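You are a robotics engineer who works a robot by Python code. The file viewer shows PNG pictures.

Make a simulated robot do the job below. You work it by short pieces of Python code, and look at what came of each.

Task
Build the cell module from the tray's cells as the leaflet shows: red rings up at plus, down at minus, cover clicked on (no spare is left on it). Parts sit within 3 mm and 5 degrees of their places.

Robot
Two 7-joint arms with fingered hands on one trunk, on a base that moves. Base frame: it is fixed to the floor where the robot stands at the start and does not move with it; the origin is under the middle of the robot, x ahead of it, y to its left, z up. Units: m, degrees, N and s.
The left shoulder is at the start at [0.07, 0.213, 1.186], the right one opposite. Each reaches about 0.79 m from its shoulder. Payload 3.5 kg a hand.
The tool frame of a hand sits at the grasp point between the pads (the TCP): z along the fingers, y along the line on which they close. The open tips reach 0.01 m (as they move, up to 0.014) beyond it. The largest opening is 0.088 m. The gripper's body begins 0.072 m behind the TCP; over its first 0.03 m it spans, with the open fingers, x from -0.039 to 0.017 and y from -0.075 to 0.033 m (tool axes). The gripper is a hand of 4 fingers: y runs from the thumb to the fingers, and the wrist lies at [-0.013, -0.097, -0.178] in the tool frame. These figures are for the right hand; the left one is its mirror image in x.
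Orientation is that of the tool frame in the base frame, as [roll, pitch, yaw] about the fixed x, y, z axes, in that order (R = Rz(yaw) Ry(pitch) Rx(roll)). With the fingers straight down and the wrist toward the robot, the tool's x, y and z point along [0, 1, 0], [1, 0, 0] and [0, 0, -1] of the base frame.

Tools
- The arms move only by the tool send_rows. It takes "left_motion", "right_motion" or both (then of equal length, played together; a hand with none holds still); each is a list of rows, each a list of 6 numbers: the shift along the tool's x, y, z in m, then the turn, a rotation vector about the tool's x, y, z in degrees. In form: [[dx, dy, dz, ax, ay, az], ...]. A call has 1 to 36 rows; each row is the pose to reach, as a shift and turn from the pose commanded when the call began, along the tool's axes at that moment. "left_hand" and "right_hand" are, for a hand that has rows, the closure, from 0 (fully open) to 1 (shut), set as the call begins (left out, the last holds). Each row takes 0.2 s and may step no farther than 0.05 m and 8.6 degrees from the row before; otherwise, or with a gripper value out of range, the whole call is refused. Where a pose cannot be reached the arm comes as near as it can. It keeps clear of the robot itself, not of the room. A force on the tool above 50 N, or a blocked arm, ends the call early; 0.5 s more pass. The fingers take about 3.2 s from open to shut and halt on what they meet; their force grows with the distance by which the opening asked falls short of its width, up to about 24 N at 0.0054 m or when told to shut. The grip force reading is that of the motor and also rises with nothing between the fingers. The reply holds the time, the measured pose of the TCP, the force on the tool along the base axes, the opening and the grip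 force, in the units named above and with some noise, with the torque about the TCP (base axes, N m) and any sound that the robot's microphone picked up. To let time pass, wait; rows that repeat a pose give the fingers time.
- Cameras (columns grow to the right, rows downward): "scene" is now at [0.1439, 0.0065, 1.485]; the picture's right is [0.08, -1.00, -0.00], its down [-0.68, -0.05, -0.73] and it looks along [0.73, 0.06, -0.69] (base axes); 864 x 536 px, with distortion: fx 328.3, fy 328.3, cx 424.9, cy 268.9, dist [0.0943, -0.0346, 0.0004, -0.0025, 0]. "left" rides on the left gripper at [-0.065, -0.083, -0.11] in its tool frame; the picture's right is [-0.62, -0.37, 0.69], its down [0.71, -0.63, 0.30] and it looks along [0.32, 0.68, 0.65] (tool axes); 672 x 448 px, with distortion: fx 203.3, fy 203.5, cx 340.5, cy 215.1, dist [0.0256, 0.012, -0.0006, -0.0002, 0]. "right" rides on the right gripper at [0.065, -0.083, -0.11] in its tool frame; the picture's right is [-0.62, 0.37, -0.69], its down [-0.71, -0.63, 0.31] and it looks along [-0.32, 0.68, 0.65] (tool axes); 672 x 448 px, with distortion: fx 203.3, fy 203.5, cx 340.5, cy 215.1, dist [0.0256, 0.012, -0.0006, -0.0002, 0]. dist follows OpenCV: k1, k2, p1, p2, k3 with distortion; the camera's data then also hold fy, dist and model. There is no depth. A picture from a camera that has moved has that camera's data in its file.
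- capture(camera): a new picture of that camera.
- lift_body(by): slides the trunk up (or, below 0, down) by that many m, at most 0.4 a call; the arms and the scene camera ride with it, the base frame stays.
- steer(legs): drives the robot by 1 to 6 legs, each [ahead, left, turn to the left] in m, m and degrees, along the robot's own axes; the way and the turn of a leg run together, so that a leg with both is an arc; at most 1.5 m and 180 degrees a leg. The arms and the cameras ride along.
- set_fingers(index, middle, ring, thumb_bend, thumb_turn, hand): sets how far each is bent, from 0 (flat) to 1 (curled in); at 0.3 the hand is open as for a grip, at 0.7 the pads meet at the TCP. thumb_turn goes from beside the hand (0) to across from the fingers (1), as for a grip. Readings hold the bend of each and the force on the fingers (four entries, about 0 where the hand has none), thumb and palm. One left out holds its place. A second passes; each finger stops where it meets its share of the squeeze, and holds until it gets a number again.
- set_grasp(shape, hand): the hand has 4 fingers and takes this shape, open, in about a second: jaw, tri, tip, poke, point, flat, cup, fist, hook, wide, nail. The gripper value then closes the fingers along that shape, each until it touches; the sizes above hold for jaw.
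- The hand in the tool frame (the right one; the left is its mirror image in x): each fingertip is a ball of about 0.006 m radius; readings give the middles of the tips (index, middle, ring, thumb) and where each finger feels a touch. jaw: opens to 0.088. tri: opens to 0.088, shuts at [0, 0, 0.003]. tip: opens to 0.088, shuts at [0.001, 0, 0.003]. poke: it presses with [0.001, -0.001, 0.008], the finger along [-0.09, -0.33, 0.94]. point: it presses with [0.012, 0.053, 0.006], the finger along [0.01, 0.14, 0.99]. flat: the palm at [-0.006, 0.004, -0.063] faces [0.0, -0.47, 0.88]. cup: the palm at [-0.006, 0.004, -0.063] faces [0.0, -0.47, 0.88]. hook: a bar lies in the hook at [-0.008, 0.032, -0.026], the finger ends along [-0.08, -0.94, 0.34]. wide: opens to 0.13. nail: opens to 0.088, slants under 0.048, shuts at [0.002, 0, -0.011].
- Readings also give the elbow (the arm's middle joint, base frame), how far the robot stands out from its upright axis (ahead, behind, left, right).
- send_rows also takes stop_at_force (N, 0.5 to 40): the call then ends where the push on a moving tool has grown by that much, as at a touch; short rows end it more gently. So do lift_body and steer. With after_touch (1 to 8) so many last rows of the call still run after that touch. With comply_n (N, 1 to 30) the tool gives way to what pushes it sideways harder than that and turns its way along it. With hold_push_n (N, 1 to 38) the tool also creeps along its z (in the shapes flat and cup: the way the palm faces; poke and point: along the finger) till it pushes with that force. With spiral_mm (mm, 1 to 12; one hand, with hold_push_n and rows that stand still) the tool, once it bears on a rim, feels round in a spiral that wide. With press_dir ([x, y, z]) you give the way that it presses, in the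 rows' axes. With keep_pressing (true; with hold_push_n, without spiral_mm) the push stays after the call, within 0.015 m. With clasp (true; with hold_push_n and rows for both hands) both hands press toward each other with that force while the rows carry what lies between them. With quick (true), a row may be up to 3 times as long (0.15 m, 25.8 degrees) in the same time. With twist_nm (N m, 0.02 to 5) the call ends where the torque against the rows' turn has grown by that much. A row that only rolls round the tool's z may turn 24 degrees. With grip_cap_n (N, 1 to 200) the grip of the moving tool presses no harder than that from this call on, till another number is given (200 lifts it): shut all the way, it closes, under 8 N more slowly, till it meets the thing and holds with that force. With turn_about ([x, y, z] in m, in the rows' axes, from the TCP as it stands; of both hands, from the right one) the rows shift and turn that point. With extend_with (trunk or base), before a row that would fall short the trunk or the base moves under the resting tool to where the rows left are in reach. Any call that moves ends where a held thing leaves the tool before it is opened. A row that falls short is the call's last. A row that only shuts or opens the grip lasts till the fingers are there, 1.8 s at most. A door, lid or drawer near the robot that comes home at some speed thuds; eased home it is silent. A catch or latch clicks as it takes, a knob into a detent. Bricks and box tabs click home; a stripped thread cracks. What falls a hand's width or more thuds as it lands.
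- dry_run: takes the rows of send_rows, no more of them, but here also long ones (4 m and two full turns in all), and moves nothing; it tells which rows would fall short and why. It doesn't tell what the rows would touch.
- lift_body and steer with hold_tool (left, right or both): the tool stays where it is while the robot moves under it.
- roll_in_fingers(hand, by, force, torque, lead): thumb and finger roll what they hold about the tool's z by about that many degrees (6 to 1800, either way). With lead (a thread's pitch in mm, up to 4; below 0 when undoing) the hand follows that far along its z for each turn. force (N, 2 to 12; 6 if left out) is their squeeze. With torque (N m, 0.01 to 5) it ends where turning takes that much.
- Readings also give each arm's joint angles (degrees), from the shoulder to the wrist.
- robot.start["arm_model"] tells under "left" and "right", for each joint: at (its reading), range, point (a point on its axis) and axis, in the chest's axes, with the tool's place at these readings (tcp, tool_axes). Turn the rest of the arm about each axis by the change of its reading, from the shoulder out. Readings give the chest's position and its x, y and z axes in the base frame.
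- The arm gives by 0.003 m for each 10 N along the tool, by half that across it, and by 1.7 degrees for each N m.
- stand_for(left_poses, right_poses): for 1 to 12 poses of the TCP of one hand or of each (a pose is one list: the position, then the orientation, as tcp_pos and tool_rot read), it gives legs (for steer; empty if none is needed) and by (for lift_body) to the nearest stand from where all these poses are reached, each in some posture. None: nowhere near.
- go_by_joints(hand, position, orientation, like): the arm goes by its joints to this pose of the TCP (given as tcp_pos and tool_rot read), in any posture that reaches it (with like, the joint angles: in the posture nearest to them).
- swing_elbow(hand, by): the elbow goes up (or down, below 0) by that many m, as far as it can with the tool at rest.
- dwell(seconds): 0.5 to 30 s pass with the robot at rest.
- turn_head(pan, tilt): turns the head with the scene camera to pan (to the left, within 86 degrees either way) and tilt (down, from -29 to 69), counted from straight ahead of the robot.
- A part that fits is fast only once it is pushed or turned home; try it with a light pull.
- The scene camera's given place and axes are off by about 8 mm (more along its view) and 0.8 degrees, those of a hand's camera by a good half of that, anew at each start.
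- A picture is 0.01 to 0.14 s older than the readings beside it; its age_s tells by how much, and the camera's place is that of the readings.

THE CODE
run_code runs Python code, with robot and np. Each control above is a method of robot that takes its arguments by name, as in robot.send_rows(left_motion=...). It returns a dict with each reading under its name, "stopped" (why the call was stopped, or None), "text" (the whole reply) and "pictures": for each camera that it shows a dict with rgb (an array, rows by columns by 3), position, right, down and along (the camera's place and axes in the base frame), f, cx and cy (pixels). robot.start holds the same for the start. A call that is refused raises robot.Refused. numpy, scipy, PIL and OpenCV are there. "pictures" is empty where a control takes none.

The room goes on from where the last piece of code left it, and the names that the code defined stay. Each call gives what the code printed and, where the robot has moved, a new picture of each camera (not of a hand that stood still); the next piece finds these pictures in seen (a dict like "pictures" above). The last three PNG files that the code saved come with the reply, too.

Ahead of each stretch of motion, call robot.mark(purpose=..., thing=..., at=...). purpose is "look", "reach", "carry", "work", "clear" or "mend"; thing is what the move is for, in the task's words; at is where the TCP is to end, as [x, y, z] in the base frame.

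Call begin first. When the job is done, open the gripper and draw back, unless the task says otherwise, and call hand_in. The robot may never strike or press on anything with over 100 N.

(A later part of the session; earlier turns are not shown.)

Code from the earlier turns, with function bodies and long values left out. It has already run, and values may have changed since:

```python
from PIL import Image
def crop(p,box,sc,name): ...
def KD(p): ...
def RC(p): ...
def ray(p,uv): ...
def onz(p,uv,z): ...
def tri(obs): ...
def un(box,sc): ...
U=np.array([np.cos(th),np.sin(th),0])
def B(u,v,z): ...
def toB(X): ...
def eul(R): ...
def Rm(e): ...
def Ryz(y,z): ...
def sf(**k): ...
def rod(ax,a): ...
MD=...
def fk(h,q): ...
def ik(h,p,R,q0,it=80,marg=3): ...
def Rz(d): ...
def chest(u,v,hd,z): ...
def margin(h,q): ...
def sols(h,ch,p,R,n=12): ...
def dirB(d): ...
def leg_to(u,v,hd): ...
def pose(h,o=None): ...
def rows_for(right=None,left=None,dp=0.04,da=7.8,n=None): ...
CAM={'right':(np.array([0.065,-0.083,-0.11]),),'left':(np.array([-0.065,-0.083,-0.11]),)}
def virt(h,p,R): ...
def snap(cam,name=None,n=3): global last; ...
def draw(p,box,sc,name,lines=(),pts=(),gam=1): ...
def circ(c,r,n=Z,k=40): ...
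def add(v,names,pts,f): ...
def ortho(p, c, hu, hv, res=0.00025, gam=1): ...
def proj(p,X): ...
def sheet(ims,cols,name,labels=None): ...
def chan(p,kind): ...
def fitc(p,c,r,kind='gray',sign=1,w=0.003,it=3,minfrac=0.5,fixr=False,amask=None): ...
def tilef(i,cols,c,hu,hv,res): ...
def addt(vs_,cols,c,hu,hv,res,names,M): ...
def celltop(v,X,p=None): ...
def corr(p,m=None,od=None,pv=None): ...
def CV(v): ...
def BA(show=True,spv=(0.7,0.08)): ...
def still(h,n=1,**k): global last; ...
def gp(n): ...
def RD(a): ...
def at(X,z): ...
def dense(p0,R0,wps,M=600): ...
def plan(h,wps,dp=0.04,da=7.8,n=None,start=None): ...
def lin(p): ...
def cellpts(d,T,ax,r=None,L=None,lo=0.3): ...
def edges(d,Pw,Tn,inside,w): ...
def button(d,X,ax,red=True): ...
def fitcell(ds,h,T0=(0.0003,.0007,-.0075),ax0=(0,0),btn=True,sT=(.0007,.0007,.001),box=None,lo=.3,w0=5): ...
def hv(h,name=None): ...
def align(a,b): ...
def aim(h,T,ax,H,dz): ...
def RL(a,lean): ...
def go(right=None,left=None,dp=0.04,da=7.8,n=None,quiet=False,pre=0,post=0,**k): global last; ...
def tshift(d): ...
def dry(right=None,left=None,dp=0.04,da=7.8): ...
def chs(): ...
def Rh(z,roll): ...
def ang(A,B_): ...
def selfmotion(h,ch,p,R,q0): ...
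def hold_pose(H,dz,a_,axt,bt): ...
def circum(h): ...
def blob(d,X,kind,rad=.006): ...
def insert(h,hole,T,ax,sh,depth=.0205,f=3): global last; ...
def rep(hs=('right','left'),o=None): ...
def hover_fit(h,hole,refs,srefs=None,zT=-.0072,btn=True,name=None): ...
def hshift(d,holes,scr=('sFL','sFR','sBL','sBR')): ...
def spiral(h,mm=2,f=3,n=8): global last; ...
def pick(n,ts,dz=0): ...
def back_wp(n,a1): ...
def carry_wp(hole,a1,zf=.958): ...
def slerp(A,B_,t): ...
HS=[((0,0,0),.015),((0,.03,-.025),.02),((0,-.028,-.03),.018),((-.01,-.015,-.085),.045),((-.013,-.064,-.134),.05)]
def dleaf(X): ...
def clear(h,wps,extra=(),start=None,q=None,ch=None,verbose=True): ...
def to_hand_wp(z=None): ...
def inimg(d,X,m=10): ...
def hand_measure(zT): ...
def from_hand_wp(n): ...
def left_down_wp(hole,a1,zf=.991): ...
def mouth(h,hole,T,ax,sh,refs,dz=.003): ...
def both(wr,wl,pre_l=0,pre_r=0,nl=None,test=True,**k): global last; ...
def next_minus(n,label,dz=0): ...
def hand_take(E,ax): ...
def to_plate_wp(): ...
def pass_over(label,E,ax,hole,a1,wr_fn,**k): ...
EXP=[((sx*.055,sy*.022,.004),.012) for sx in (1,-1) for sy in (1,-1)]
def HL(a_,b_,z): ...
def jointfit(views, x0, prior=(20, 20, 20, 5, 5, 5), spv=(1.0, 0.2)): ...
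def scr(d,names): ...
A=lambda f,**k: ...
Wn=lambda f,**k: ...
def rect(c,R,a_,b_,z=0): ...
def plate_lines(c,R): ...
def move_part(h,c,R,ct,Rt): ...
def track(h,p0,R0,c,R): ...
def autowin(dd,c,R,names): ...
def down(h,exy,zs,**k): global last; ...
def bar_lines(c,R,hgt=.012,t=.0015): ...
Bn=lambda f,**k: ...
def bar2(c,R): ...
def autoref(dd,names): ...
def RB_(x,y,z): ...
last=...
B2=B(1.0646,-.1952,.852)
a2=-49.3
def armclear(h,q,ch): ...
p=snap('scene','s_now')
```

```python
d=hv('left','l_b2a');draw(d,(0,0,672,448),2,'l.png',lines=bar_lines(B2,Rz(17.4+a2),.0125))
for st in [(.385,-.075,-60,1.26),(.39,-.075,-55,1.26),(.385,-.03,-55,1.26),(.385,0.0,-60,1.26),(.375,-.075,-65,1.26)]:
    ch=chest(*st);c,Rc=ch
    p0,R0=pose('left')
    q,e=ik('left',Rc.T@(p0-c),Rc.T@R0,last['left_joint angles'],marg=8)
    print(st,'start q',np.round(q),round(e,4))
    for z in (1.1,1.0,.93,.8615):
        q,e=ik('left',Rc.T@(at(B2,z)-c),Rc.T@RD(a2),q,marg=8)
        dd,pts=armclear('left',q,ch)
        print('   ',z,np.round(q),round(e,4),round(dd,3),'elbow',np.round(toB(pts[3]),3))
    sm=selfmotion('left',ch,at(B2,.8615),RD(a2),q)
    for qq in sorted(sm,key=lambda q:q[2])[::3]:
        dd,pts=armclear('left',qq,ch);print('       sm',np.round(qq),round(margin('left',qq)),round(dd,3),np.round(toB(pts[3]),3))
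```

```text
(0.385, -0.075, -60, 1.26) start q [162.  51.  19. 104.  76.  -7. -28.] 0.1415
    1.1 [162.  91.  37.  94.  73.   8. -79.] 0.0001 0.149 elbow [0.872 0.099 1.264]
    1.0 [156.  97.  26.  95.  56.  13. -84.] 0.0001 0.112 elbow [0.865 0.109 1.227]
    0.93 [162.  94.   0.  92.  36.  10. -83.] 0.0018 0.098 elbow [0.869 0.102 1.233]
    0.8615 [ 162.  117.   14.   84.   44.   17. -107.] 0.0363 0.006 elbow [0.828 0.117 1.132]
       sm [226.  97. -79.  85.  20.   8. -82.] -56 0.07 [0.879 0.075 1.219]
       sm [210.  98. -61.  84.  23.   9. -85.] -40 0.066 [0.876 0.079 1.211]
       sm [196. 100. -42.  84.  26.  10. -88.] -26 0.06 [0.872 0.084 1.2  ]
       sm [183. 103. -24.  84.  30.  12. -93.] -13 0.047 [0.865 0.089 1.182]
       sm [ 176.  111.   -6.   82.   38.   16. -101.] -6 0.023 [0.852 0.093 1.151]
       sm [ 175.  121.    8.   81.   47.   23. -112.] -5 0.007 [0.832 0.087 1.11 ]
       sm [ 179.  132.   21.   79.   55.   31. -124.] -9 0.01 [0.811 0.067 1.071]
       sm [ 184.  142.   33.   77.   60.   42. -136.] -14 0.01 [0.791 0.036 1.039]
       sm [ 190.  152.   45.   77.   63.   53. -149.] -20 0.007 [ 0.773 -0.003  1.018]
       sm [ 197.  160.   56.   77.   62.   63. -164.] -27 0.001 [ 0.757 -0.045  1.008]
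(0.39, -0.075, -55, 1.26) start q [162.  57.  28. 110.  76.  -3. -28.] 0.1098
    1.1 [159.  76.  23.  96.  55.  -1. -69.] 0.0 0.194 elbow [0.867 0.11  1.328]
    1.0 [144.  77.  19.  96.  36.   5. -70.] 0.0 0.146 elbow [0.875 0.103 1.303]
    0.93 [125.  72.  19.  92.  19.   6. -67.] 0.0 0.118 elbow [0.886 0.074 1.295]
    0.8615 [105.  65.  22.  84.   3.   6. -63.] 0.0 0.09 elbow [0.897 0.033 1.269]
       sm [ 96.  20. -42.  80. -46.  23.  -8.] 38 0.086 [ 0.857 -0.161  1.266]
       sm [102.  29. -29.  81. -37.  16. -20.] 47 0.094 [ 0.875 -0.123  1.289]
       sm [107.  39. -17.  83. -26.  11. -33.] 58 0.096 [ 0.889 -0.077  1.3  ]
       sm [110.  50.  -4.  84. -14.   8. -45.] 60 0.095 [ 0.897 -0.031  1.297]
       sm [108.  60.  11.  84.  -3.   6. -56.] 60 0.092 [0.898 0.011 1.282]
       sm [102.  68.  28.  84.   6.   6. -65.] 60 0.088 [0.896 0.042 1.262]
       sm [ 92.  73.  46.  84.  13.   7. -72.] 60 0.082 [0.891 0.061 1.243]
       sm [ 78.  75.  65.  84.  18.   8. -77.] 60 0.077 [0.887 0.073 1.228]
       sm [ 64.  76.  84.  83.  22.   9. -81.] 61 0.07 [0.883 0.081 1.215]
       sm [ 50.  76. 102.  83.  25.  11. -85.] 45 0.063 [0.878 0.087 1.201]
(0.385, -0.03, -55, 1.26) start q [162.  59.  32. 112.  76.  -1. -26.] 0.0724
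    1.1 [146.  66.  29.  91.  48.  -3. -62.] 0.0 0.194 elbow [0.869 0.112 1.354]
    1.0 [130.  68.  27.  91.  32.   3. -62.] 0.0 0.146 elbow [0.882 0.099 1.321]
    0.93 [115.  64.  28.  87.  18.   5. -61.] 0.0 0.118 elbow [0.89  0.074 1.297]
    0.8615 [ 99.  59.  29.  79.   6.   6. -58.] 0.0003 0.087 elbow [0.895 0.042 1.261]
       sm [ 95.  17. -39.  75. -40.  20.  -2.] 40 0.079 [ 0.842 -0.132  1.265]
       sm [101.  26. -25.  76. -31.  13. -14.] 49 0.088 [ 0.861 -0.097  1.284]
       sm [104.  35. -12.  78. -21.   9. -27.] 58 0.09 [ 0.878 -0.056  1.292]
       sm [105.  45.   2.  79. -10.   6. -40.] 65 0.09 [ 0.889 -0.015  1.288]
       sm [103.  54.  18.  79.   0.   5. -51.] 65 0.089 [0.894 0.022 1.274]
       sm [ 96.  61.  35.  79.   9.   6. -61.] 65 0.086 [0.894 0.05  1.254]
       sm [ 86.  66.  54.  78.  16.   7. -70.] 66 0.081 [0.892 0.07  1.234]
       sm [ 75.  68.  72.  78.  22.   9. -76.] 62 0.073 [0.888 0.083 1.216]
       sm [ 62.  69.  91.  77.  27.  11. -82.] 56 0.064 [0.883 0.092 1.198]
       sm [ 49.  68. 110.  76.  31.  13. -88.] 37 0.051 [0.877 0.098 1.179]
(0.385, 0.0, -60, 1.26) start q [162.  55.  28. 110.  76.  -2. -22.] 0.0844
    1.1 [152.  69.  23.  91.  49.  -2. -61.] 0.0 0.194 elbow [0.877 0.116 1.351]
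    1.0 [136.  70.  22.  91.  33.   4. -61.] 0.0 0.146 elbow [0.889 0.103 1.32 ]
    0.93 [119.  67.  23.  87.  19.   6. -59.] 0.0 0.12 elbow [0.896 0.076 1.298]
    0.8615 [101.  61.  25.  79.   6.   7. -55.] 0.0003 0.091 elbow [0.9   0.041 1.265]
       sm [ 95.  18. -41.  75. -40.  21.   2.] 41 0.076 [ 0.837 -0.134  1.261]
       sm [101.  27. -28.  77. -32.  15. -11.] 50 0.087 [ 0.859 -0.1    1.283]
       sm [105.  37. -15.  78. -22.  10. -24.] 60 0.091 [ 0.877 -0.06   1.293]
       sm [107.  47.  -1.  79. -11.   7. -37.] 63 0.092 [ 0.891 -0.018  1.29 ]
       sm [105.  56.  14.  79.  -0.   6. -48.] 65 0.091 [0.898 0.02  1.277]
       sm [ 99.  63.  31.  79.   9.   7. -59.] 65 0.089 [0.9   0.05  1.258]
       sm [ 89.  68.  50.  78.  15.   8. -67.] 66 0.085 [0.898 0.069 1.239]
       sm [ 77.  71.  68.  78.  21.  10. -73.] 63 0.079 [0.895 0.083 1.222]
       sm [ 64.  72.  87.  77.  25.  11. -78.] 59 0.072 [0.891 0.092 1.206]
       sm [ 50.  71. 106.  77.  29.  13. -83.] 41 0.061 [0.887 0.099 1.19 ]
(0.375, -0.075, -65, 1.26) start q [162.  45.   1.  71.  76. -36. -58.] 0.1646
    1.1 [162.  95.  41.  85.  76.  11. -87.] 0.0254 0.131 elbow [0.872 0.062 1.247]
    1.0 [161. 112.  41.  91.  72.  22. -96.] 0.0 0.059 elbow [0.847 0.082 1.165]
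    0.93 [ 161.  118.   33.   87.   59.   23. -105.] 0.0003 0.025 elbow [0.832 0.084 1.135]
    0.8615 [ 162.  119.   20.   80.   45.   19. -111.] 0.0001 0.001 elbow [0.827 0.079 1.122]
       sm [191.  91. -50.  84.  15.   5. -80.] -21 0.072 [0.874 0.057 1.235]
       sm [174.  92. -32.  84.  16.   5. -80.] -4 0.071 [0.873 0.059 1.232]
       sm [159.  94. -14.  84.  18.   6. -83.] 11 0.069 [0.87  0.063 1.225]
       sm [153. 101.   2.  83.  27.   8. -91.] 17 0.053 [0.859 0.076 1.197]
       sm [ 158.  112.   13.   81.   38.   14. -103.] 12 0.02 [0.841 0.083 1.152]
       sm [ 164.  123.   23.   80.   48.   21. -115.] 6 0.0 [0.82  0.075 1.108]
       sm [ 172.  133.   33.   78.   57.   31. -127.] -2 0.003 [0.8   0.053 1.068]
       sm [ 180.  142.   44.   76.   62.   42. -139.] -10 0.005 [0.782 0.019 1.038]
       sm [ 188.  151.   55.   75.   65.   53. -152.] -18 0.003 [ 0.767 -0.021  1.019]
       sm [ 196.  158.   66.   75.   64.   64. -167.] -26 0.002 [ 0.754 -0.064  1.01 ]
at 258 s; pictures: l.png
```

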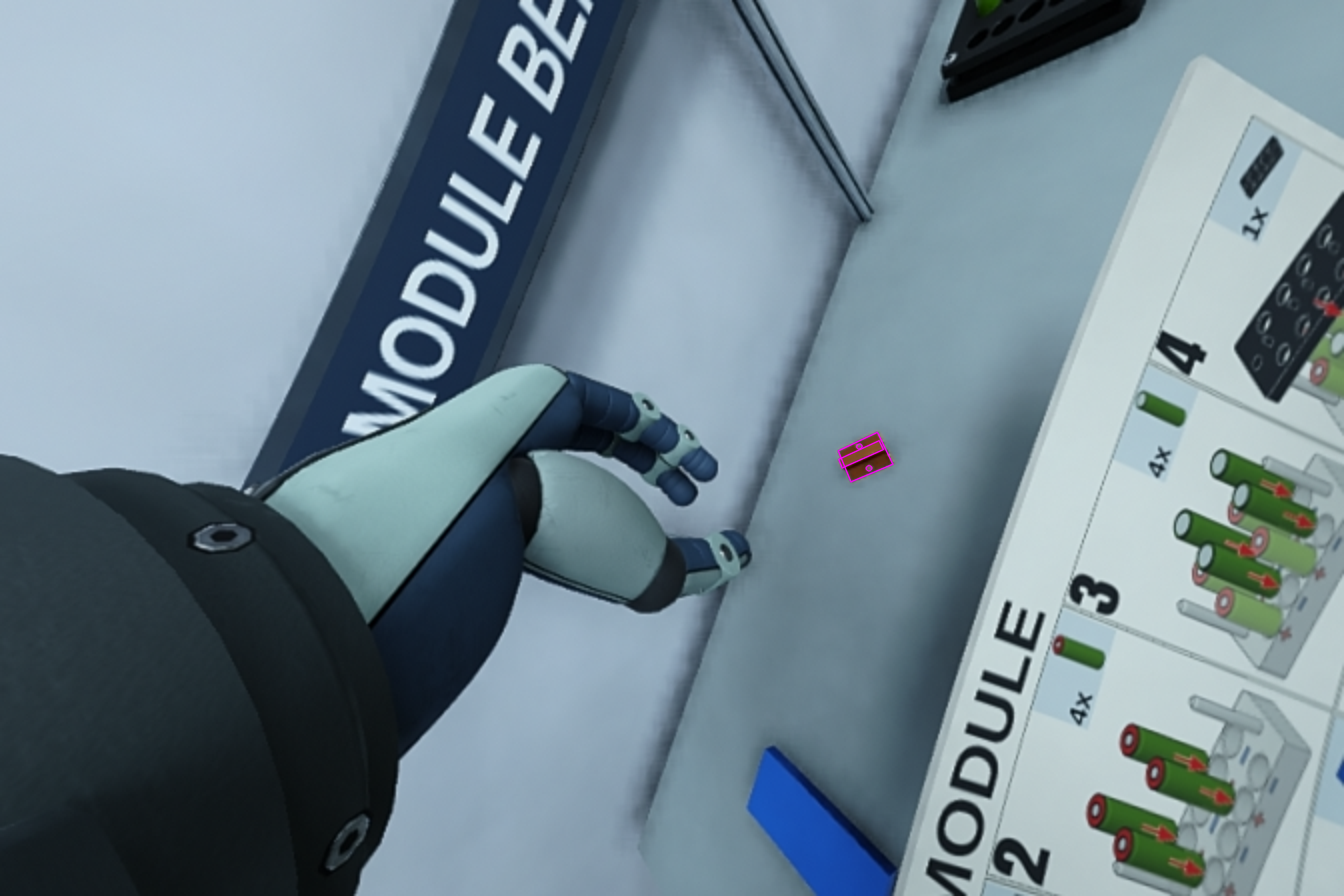

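```python
wp=[(at(B2,1.13),RD(a2))]
dry(left=wp);clear('left',wp)
print(leg_to(.388,-.05,-55))
# simulate hold_tool drive
q=np.array(last['left_joint angles']);c,Rc=chs()
q,e=ik('left',Rc.T@(wp[0][0]-c),Rc.T@wp[0][1],q,marg=8);print(np.round(q),e,armclear('left',q,chs())[0])
for t in np.linspace(0,1,6):
    ch=chest(.3506+t*(.388-.3506),-.1257+t*(-.05+.1257),-19.7+t*(-55+19.7),1.256);c,Rc=ch
    q,e=ik('left',Rc.T@(wp[0][0]-c),Rc.T@wp[0][1],q,marg=8);print(np.round(q),round(e,4),round(armclear('left',q,ch)[0],3))
for z in (1.05,1.0,.93,.8615):
    q,e=ik('left',Rc.T@(at(B2,z)-c),Rc.T@RD(a2),q,marg=8);print(z,np.round(q),round(e,4),round(armclear('left',q,ch)[0],3))
```

```text
[6] ['every row is in reach']
  clear of leaflet left (np.float64(0.099), 'hand0', 0) q [122.  11.  31.  43.  20. -47. -50.]
[-0.00968078978940227, 0.085025075883343, -35.300000000000004]
[122.  11.  31.  43.  21. -47. -50.] 8.485636613117352e-05 0.2088274581452435
[118.  15.  33.  51.  19. -37. -52.] 0.0 0.213
[124.  25.  31.  64.  22. -29. -52.] 0.0 0.213
[131.  34.  28.  75.  25. -24. -52.] 0.0003 0.213
[139.  43.  23.  83.  29. -19. -53.] 0.0002 0.213
[149.  51.  17.  89.  34. -15. -55.] 0.0003 0.213
[162.  59.   9.  94.  41. -11. -57.] 0.0 0.213
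1.05 [152.  64.   9.  96.  32.  -2. -59.] 0.0 0.168
1.0 [142.  65.  10.  95.  25.   1. -59.] 0.0002 0.146
0.93 [124.  64.  14.  90.  14.   5. -59.] 0.0 0.119
0.8615 [105.  59.  19.  82.   2.   6. -57.] 0.0003 0.09
at 258 s; pictures: scene
```

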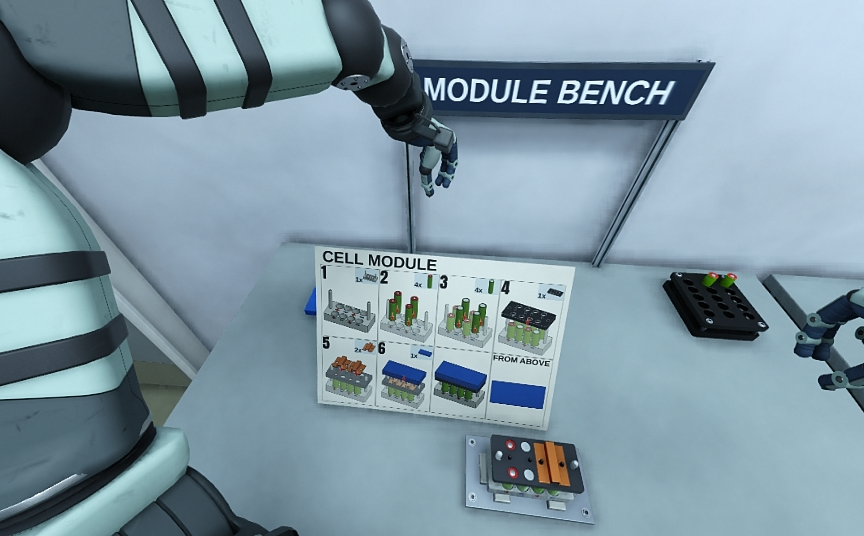

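```python
robot.mark(purpose='reach',thing='second copper bar',at=[float(x) for x in at(B2,.8615)])
wp=[(at(B2,1.09)-.005*U,RD(a2))]
assert dry(left=wp) and clear('left',wp)>.03
go(left=wp,left_hand=.74)
print(armclear('left',np.array(last['left_joint angles']),chs())[0])
last=robot.lift_body(by=.07,hold_tool='left');print(last['stopped']);rep()
print(armclear('left',np.array(last['left_joint angles']),chs())[0])
```

```text
[6] ['every row is in reach']
  clear of leaflet left (np.float64(0.084), 'cam', 5) q [121.  14.  32.  51.  19. -40. -50.]
t 260.2  {} chestz 1.1855
  left [ 1.0607 -0.1948  1.0883] y [ 0.651 -0.759 -0.   ] z [-0.001 -0.001 -1.   ] F [-0.9 -0.1 -0.1] open 0.0234 ff [0.1, 0.0, 0.0, 0.0, 0.1, 0.1] q [122, 14, 31, 52, 18, -39, -49]
0.18268194177954591
None
t 261.8  {} chestz 1.2553
  right [ 0.6901 -0.4863  1.2587] y [ 0.987 -0.163  0.002] z [ 0.002 -0.    -1.   ] F [-0.7  0.2 -0.1] open 0.0168 ff [0.0, 0.1, 0.1, 0.2, 0.0, 0.0] q [164, 50, 51, 120, 65, -18, -32]
  left [ 1.061  -0.1948  1.0878] y [ 0.651 -0.759 -0.   ] z [-0.001 -0.001 -1.   ] F [-0.7  0.4 -0.3] open 0.0234 ff [0.1, 0.0, 0.1, 0.1, 0.0, 0.0] q [116, 16, 32, 56, 15, -31, -51]
0.1833846569309484
at 262 s; pictures: scene, right, left
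```

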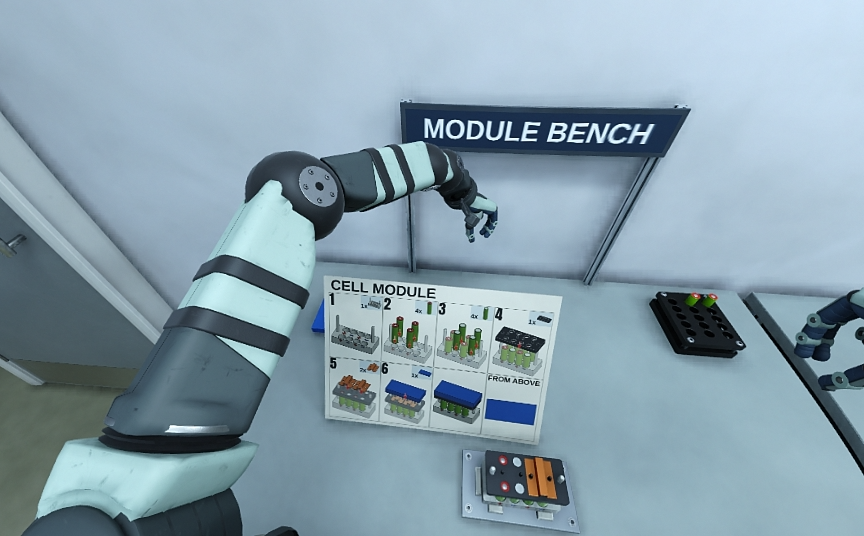

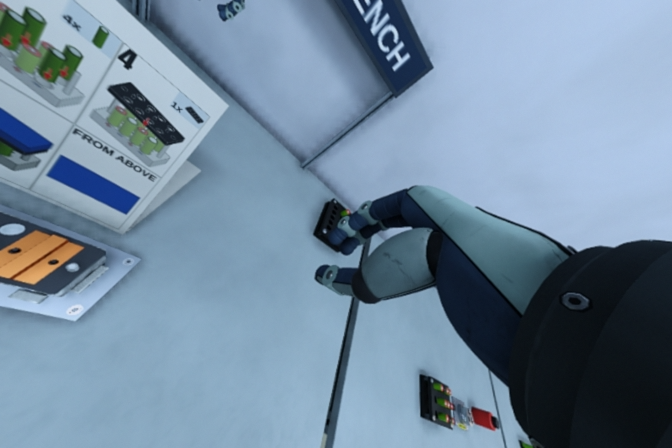

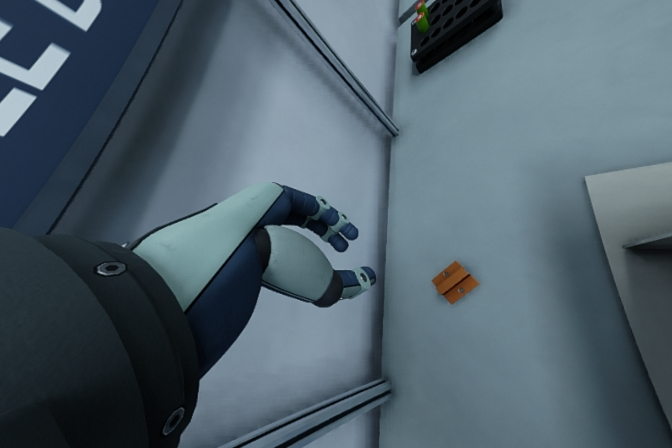

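```python
d=hv('left','l_b2b')
last=robot.steer(legs=[leg_to(.386,-.05,-55)],hold_tool='left');print(last['stopped']);rep()
print(last['robot x, y, heading'],toB(chs()[0]))
print(armclear('left',np.array(last['left_joint angles']),chs())[0],toB(last['left_elbow']))
d=hv('left','l_b2c');draw(d,(380,200,560,360),6,'l.png',lines=bar_lines(B2,Rz(17.4+a2),.0125))
```

```text
None
t 267.6  {} chestz 1.2559
  right [ 0.4579 -0.5457  1.2598] y [ 0.708 -0.706  0.003] z [ 0.001 -0.004 -1.   ] F [-0.4 -0.2 -0.3] open 0.0168 ff [0.0, 0.0, 0.1, 0.0, 0.0, 0.1] q [164, 50, 51, 119, 65, -18, -32]
  left [ 1.0601 -0.1971  1.0892] y [ 0.647 -0.763  0.002] z [-0.004 -0.006 -1.   ] F [ 0.3 -0.6  0.6] open 0.0234 ff [0.0, 0.1, 0.1, 0.0, 0.1, 0.0] q [161, 60, 2, 98, 33, -7, -55]
[0.3866, 0.0637, -37.3] [ 0.3908 -0.0522  1.2559]
0.18464627616702708 [0.8518 0.0964 1.3906]
at 268 s; pictures: scene, right, l.png
```

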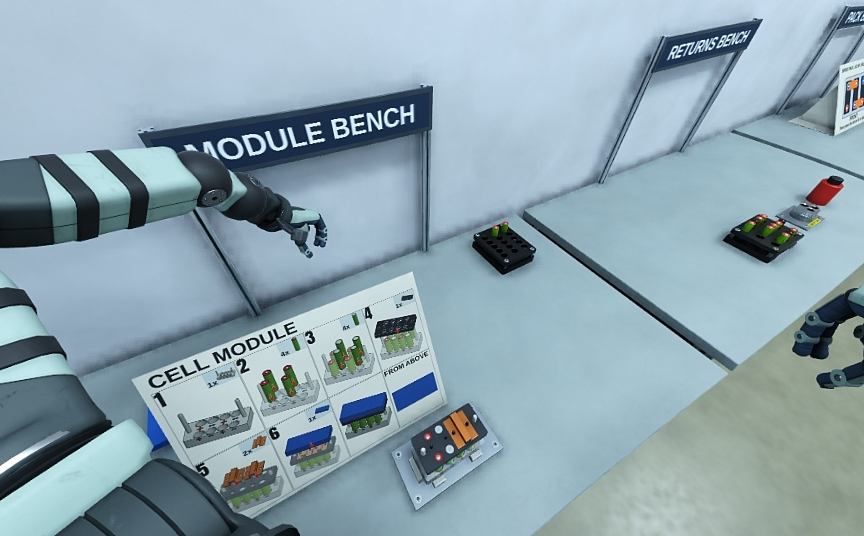

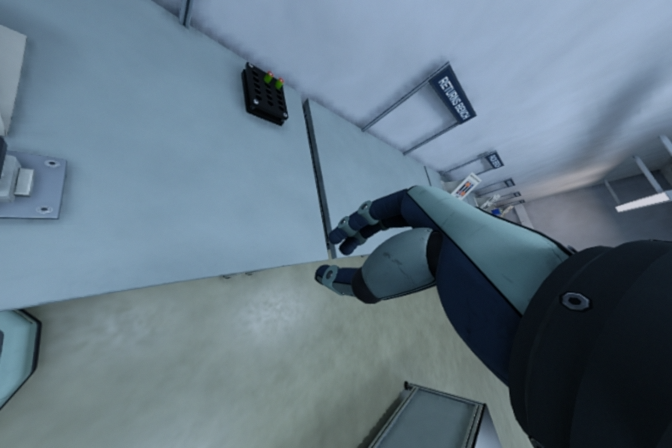

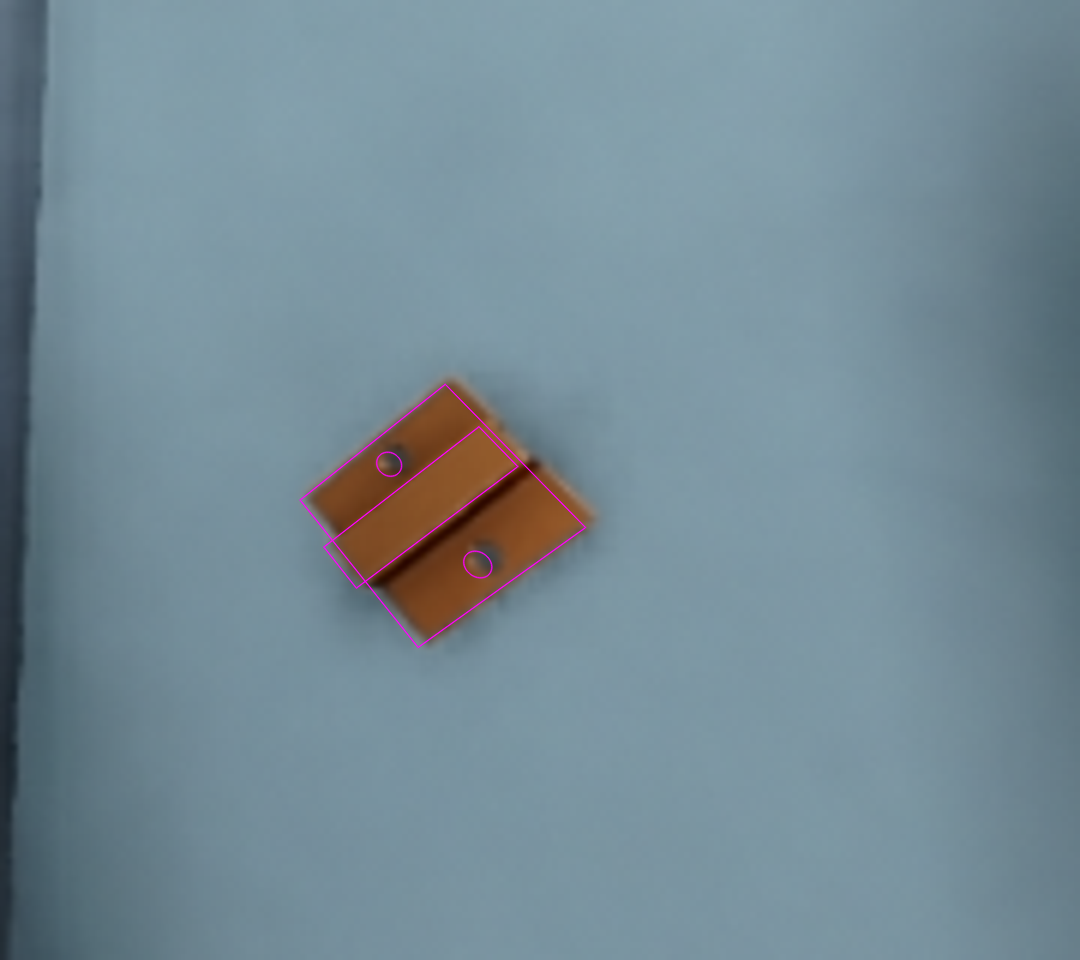

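```python
f=un((380,200,560,360),6)
cs=np.array([onz(d,np.array(f(*q)),.852) for q in [(452,377),(597,518),(426,641),(309,497)]]).reshape(4,3)
hs_=np.array([onz(d,np.array(f(*q)),.852) for q in [(393,461),(483,560)]]).reshape(2,3)
print(toB(cs.mean(0)),toB(hs_.mean(0)))
e1=toB(cs[0]-cs[1]+cs[3]-cs[2]);e2=toB(cs[3]-cs[0]+cs[2]-cs[1])
print(np.degrees(np.arctan2(e1[1],e1[0])),np.degrees(np.arctan2(e2[1],e2[0]))-90,np.linalg.norm(e1)/2,np.linalg.norm(e2)/2)
B2n=cs.mean(0)
wp=[(at(B2n,.955),RD(a2))]
assert dry(left=wp) and clear('left',wp)>.03
go(left=wp,dp=.035)
print(armclear('left',np.array(last['left_joint angles']),chs())[0],toB(last['left_elbow']))
wp=[(at(B2n,.8615),RD(a2))];dry(left=wp);clear('left',wp)
```

```text
[ 1.0624 -0.1968  0.852 ] [ 1.0634 -0.1961  0.852 ]
-48.617711390380634 -48.571855287625056 0.04160226733495568 0.049433329504471636
[5] ['every row is in reach']
  clear of leaflet left (np.float64(0.049), 'cam', 2) q [133.  63.   9.  94.  16.   4. -57.]
t 269.5  {} chestz 1.2563
  left [ 1.0634 -0.1979  0.9553] y [ 0.652 -0.758 -0.005] z [-0.002  0.005 -1.   ] F [-0.4 -0.2 -0.1] open 0.0234 ff [0.0, 0.0, 0.1, 0.0, 0.0, 0.0] q [134, 62, 7, 94, 15, 4, -57]
0.1278802655508349 [0.8857 0.0651 1.3321]
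[4] ['every row is in reach']
  clear of leaflet left (np.float64(0.048), 'fore', 3) q [107.  58.  15.  84.   0.   7. -55.]
at 270 s; pictures: scene, left
```

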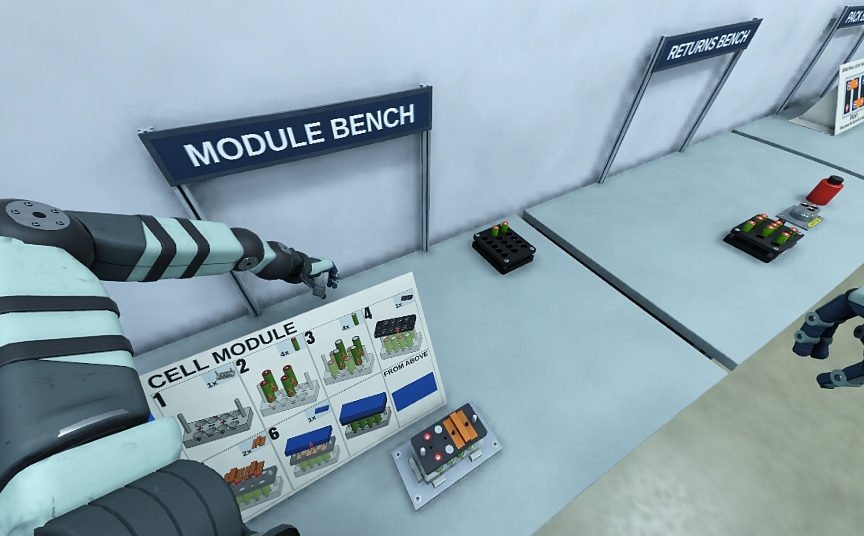

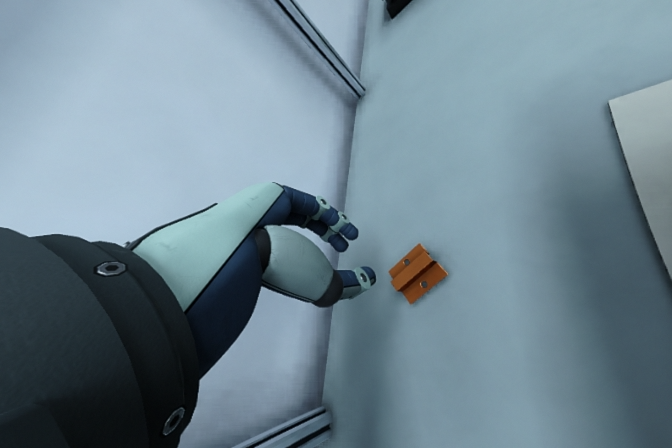

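```python
a2=-48.6
d=hv('left','l_b2d');draw(d,(340,200,500,340),6,'l0.png',lines=bar_lines(B2n,Rz(17.4+a2),.0125))
wp=[(at(B2n,.888),RD(a2))]
go(left=wp,dp=.03)
print(armclear('left',np.array(last['left_joint angles']),chs())[0],toB(last['left_elbow']))
d=hv('left','l_b2e');draw(d,(290,190,460,340),6,'l.png',lines=bar_lines(B2n,Rz(17.4+a2),.0125))
print(last['left_fingertips'])
```

```text
t 270.7  {} chestz 1.2563
  left [ 1.0612 -0.1965  0.8867] y [ 0.66  -0.751  0.005] z [ 0.005 -0.003 -1.   ] F [ 0.1 -0.3  0.1] open 0.0234 ff [0.0, 0.0, 0.0, 0.1, 0.1, 0.1] q [116, 60, 12, 89, 4, 8, -55]
0.10021236193564823 [0.8932 0.0327 1.2989]
[[-0.0067, 0.0173, 0.003], [0.0067, 0.0179, 0.0026], [0.0212, -0.0057, -0.0469], [0.0, -0.0178, 0.0019]]
at 271 s; pictures: scene, left, l0.png, l.png
```

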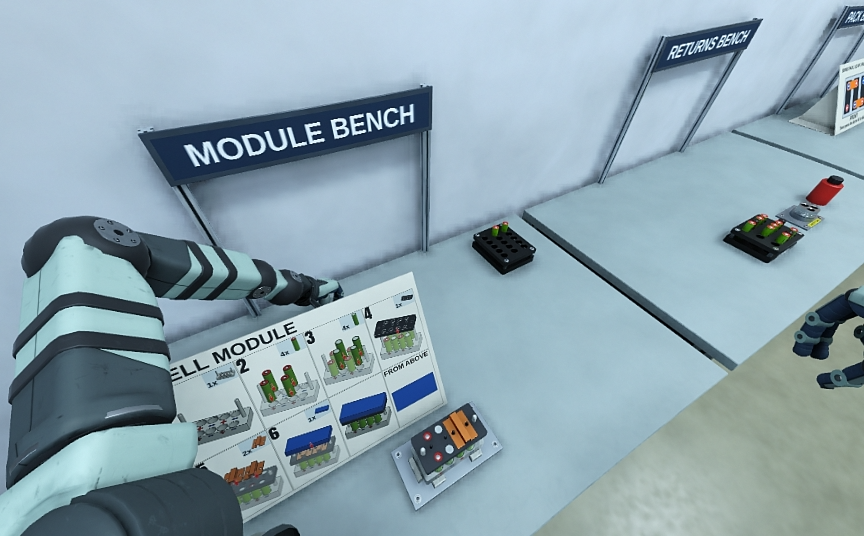

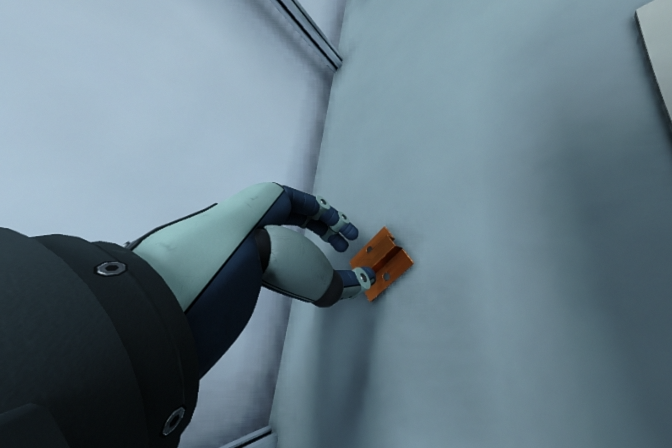

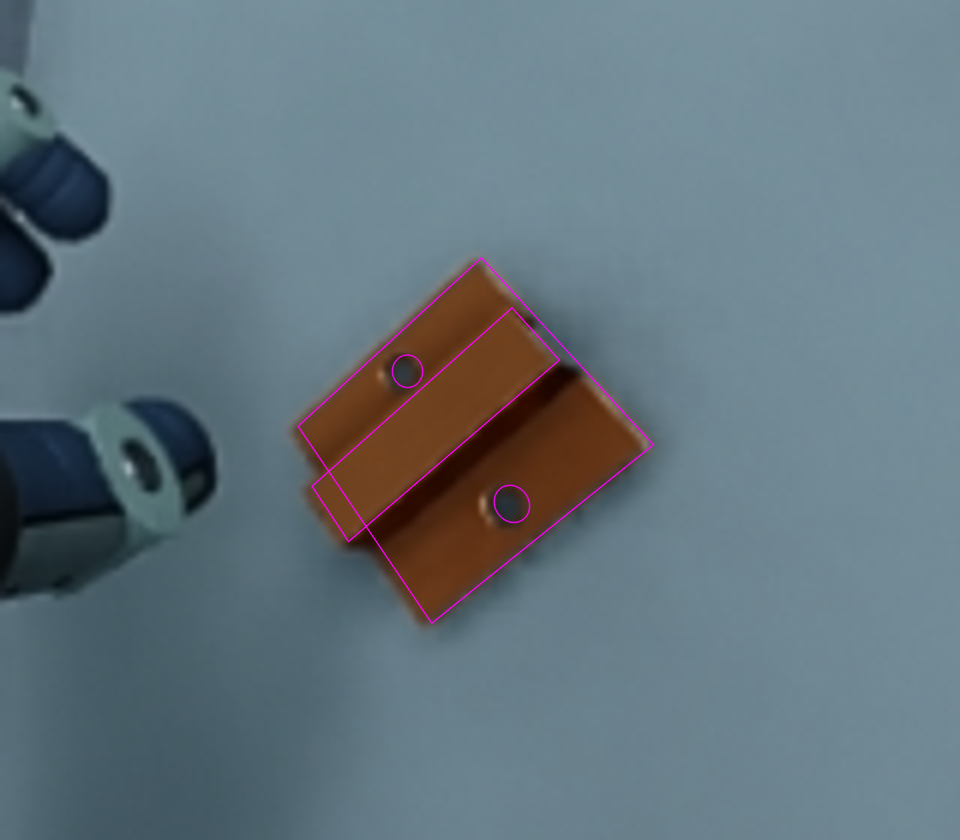

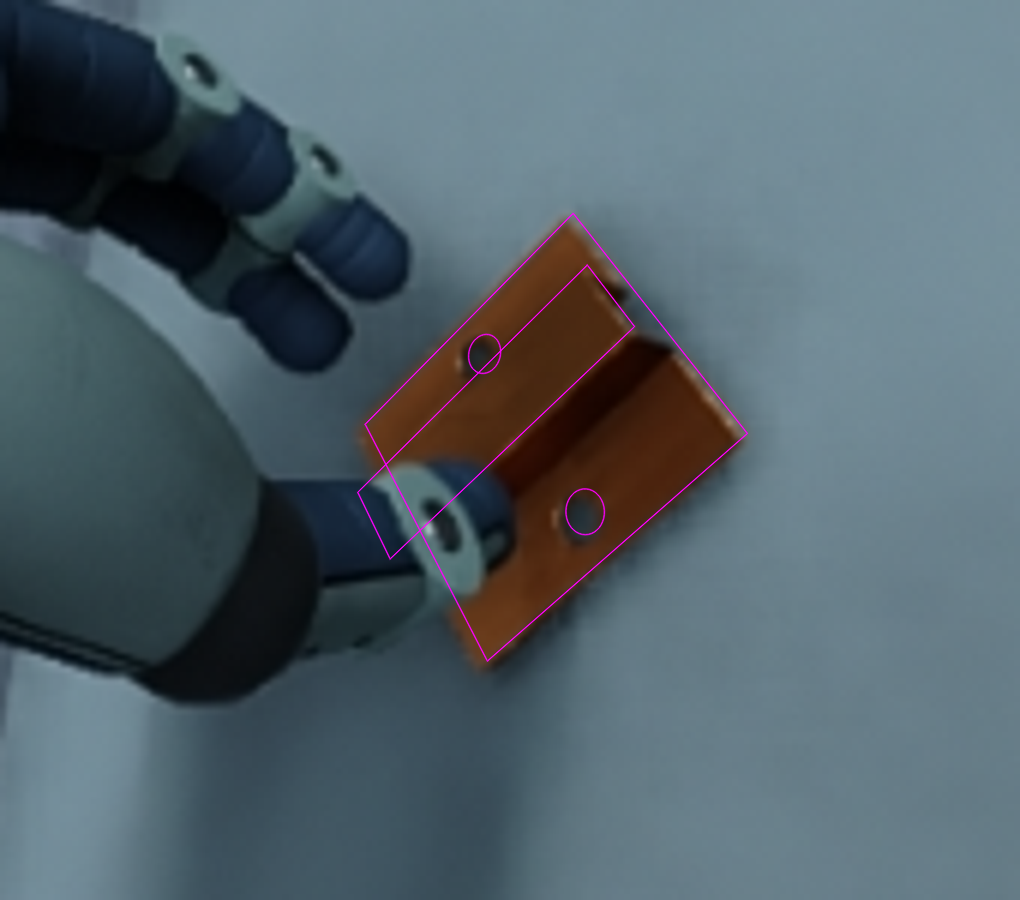

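```python
B2n=B2n+RD(a2)[:,0]*.001
go(left=[(at(B2n,.8615),RD(a2))],dp=.01,stop_at_force=3)
print(last['stopped'])
still('left',1,left_hand=1.0,grip_cap_n=14)
d=hv('left','l_b2f');draw(d,(270,180,440,330),6,'l.png',lines=bar_lines(B2n,Rz(17.4+a2),.0125))
```

```text
t 272.7 STOPPED stopped in row 4 (left hand): the force on the tool changed by as much as was asked; the c {'left_touch': [None, None, None, [-0.0039, -0.0212, 0.0095]]} chestz 1.2565
  left [ 1.0627 -0.1971  0.8629] y [ 0.661 -0.75   0.002] z [ 0.001 -0.001 -1.   ] F [0.5 0.3 0.2] open 0.0236 ff [0.0, 0.1, 0.1, 0.0, 0.5, 0.0] q [108, 59, 15, 85, 1, 8, -55]
stopped in row 4 (left hand): the force on the tool changed by as much as was asked; the commanded pose now lies on the row's line, as far along as the tool got
t 274.4  {'left_mean force': [0.01, -0.08, 0.51], 'left_touch': [[-0.0081, 0.0045, 0.0033], [0.0059, 0.0048, 0.0036], None, [-0.001, -0.0075, 0.0019]], 'right_mean force': [0.14, 0.06, 0.07]} chestz 1.2566
  left [ 1.0627 -0.1971  0.863 ] y [ 0.661 -0.75   0.002] z [ 0.001 -0.001 -1.   ] F [ 0.2 -0.5  0.3] open 0.0066 ff [5.6, 7.5, 0.0, 0.0, 12.6, 0.0] q [108, 59, 15, 85, 1, 8, -55]
    tips [[-0.0079, 0.0095, 0.0026], [0.0059, 0.0088, 0.0033], [0.0209, -0.0061, -0.0503], [-0.0001, -0.0107, 0.002]]
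at 274 s; pictures: scene, left, l.png
```

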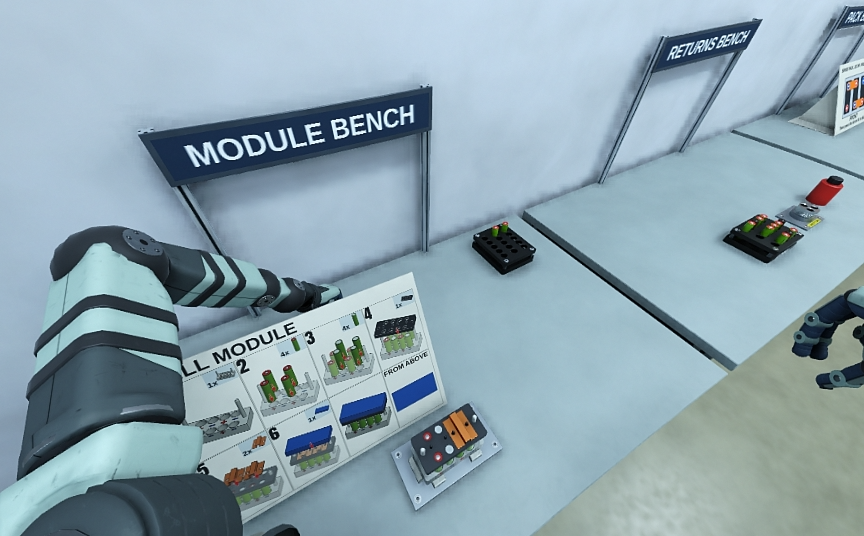

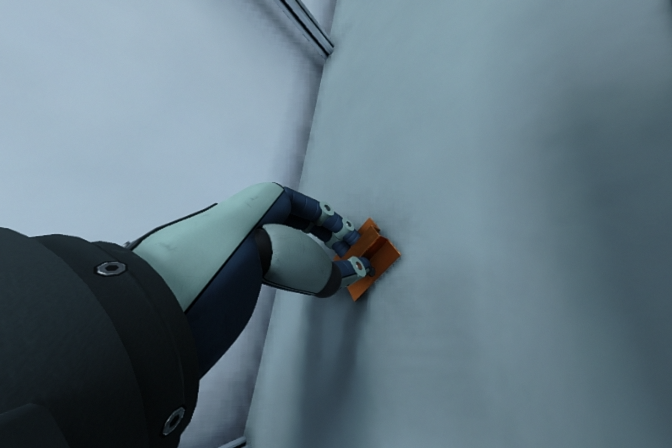

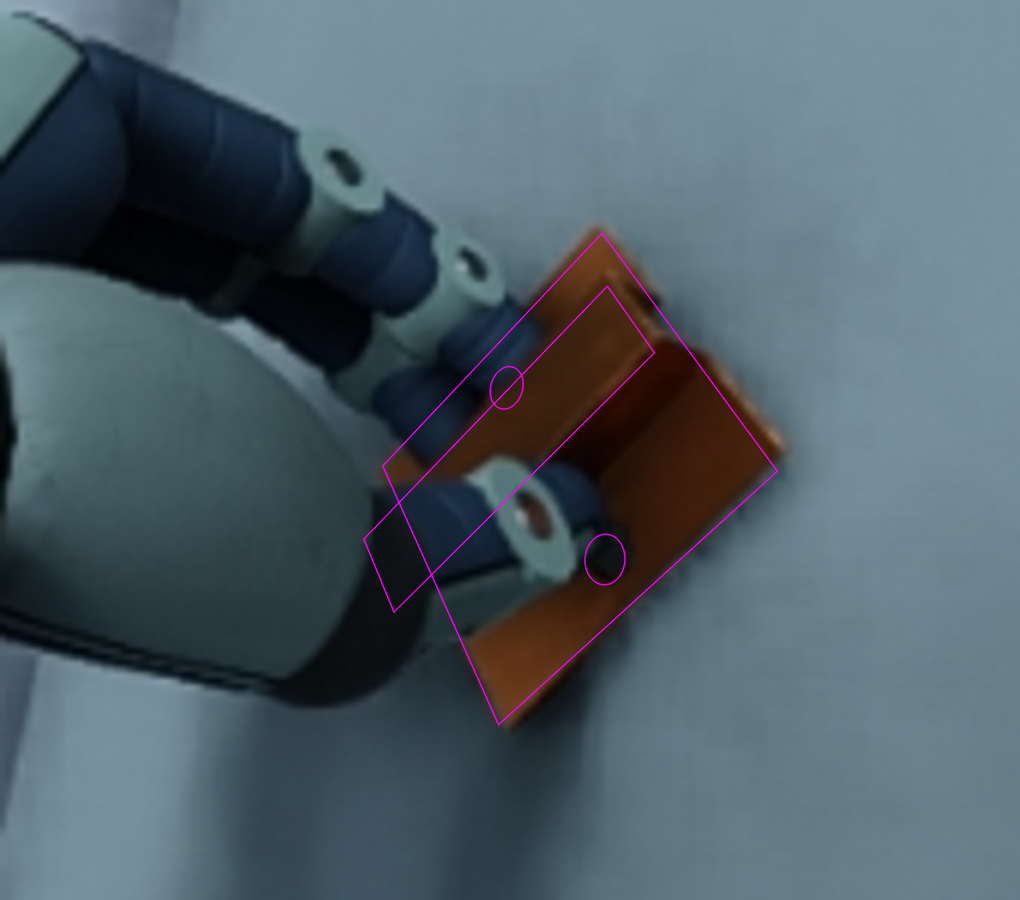

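```python
robot.mark(purpose='carry',thing='second copper bar',at=[float(x) for x in HL(0,.0226,.943)])
CVR=B(.991,.159,.873)
res=[]
for z in (1.256,):
  for u in (.25,.29,.33,.37):
    for v in (-.1,-.05,0,.05,.1):
      for hd in (-20,-30,-40,-55):
        ch=chest(u,v,hd,z);row=[]
        for P_,R_ in ((HL(0,.0226,.943),RD(-90)),(at(CVR,.862),RD(-90)),(HL(0,0,.945),RD(0)),(B(.88,-.22,1.17),RD(-60))):
            ss=sols('left',ch,P_,R_,4)
            if not ss: row=None;break
            row.append((round(margin('left',ss[0])),round(armclear('left',ss[0],ch)[0],2)))
        if row: res.append((min(r[0] for r in row),(u,v,hd,z),row))
res.sort(key=lambda r:-r[0])
for r in res[:14]:print(r[0],r[1],[(int(a),float(b)) for a,b in r[2]])
```

```text
15 (0.29, 0, -55, 1.256) [(18, 0.14), (31, 0.15), (15, 0.23), (23, 0.19)]
12 (0.29, 0.05, -55, 1.256) [(26, 0.16), (44, 0.17), (12, 0.23), (30, 0.19)]
10 (0.25, 0.1, -55, 1.256) [(41, 0.16), (17, 0.16), (10, 0.23), (35, 0.19)]
9 (0.33, 0, -55, 1.256) [(13, 0.16), (55, 0.16), (9, 0.23), (21, 0.19)]
8 (0.29, 0.1, -55, 1.256) [(37, 0.16), (22, 0.18), (8, 0.23), (33, 0.19)]
7 (0.33, 0.05, -55, 1.256) [(22, 0.16), (38, 0.18), (7, 0.23), (27, 0.19)]
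7 (0.37, 0, -55, 1.256) [(10, 0.16), (39, 0.18), (7, 0.23), (20, 0.19)]
6 (0.33, -0.1, -40, 1.256) [(8, 0.16), (31, 0.12), (6, 0.23), (26, 0.19)]
6 (0.33, 0.1, -55, 1.256) [(33, 0.16), (45, 0.2), (6, 0.23), (31, 0.19)]
5 (0.29, 0, -40, 1.256) [(30, 0.16), (27, 0.15), (5, 0.23), (38, 0.19)]
5 (0.33, -0.05, -40, 1.256) [(16, 0.16), (45, 0.15), (5, 0.23), (31, 0.19)]
5 (0.33, -0.05, -55, 1.256) [(5, 0.1), (46, 0.14), (7, 0.23), (13, 0.19)]
5 (0.37, 0.05, -55, 1.256) [(19, 0.16), (27, 0.19), (5, 0.23), (25, 0.19)]
3 (0.33, 0.05, -30, 1.256) [(26, 0.16), (49, 0.19), (3, 0.2), (37, 0.19)]
at 274 s; pictures: none, as the robot has not moved
```

```python
res=[]
for z in (1.256,1.186):
  for u in (.28,.31,.34):
    for v in (-.05,0,.05):
      for hd in (-15,-25,-35,-45):
        ch=chest(u,v,hd,z);row=[]
        for P_,R_ in ((HL(0,.0226,.943),RD(-90)),(at(CVR,.862),RD(-90)),(B(.88,-.22,1.17),RD(-60))):
            ss=sols('left',ch,P_,R_,4)
            if not ss: row=None;break
            row.append((round(margin('left',ss[0])),round(armclear('left',ss[0],ch)[0],2)))
        if row: res.append((min(r[0] for r in row),(u,v,hd,z),row))
res.sort(key=lambda r:-r[0])
for r in res[:14]:print(r[0],r[1],[(int(a),float(b)) for a,b in r[2]])
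for z in (1.12,1.15,1.18):dry(left=[(at(B2n,z),RD(a2))])
```

```text
36 (0.28, 0.05, -35, 1.186) [(39, 0.16), (40, 0.17), (36, 0.19)]
35 (0.31, 0.05, -35, 1.256) [(35, 0.16), (44, 0.18), (40, 0.19)]
35 (0.31, 0.05, -35, 1.186) [(38, 0.16), (57, 0.18), (35, 0.19)]
34 (0.28, 0.05, -45, 1.256) [(36, 0.16), (34, 0.16), (37, 0.19)]
34 (0.34, 0.05, -35, 1.186) [(36, 0.16), (51, 0.19), (34, 0.19)]
33 (0.31, 0.05, -45, 1.256) [(33, 0.16), (52, 0.18), (36, 0.19)]
33 (0.31, 0, -25, 1.186) [(33, 0.16), (40, 0.16), (35, 0.19)]
32 (0.31, 0, -35, 1.256) [(32, 0.16), (39, 0.16), (39, 0.19)]
32 (0.34, 0.05, -35, 1.256) [(32, 0.16), (59, 0.19), (39, 0.19)]
31 (0.28, 0, -35, 1.186) [(31, 0.16), (33, 0.15), (35, 0.19)]
31 (0.28, 0.05, -45, 1.186) [(33, 0.16), (50, 0.18), (31, 0.19)]
31 (0.34, 0, -25, 1.186) [(31, 0.16), (57, 0.18), (37, 0.19)]
30 (0.34, 0.05, -45, 1.256) [(30, 0.16), (59, 0.19), (34, 0.19)]
29 (0.31, 0.05, -45, 1.186) [(29, 0.16), (46, 0.18), (30, 0.19)]
[8] ['every row is in reach']
[9] ['every row is in reach']
[10] ['every row is in reach']
at 274 s; pictures: scene
```

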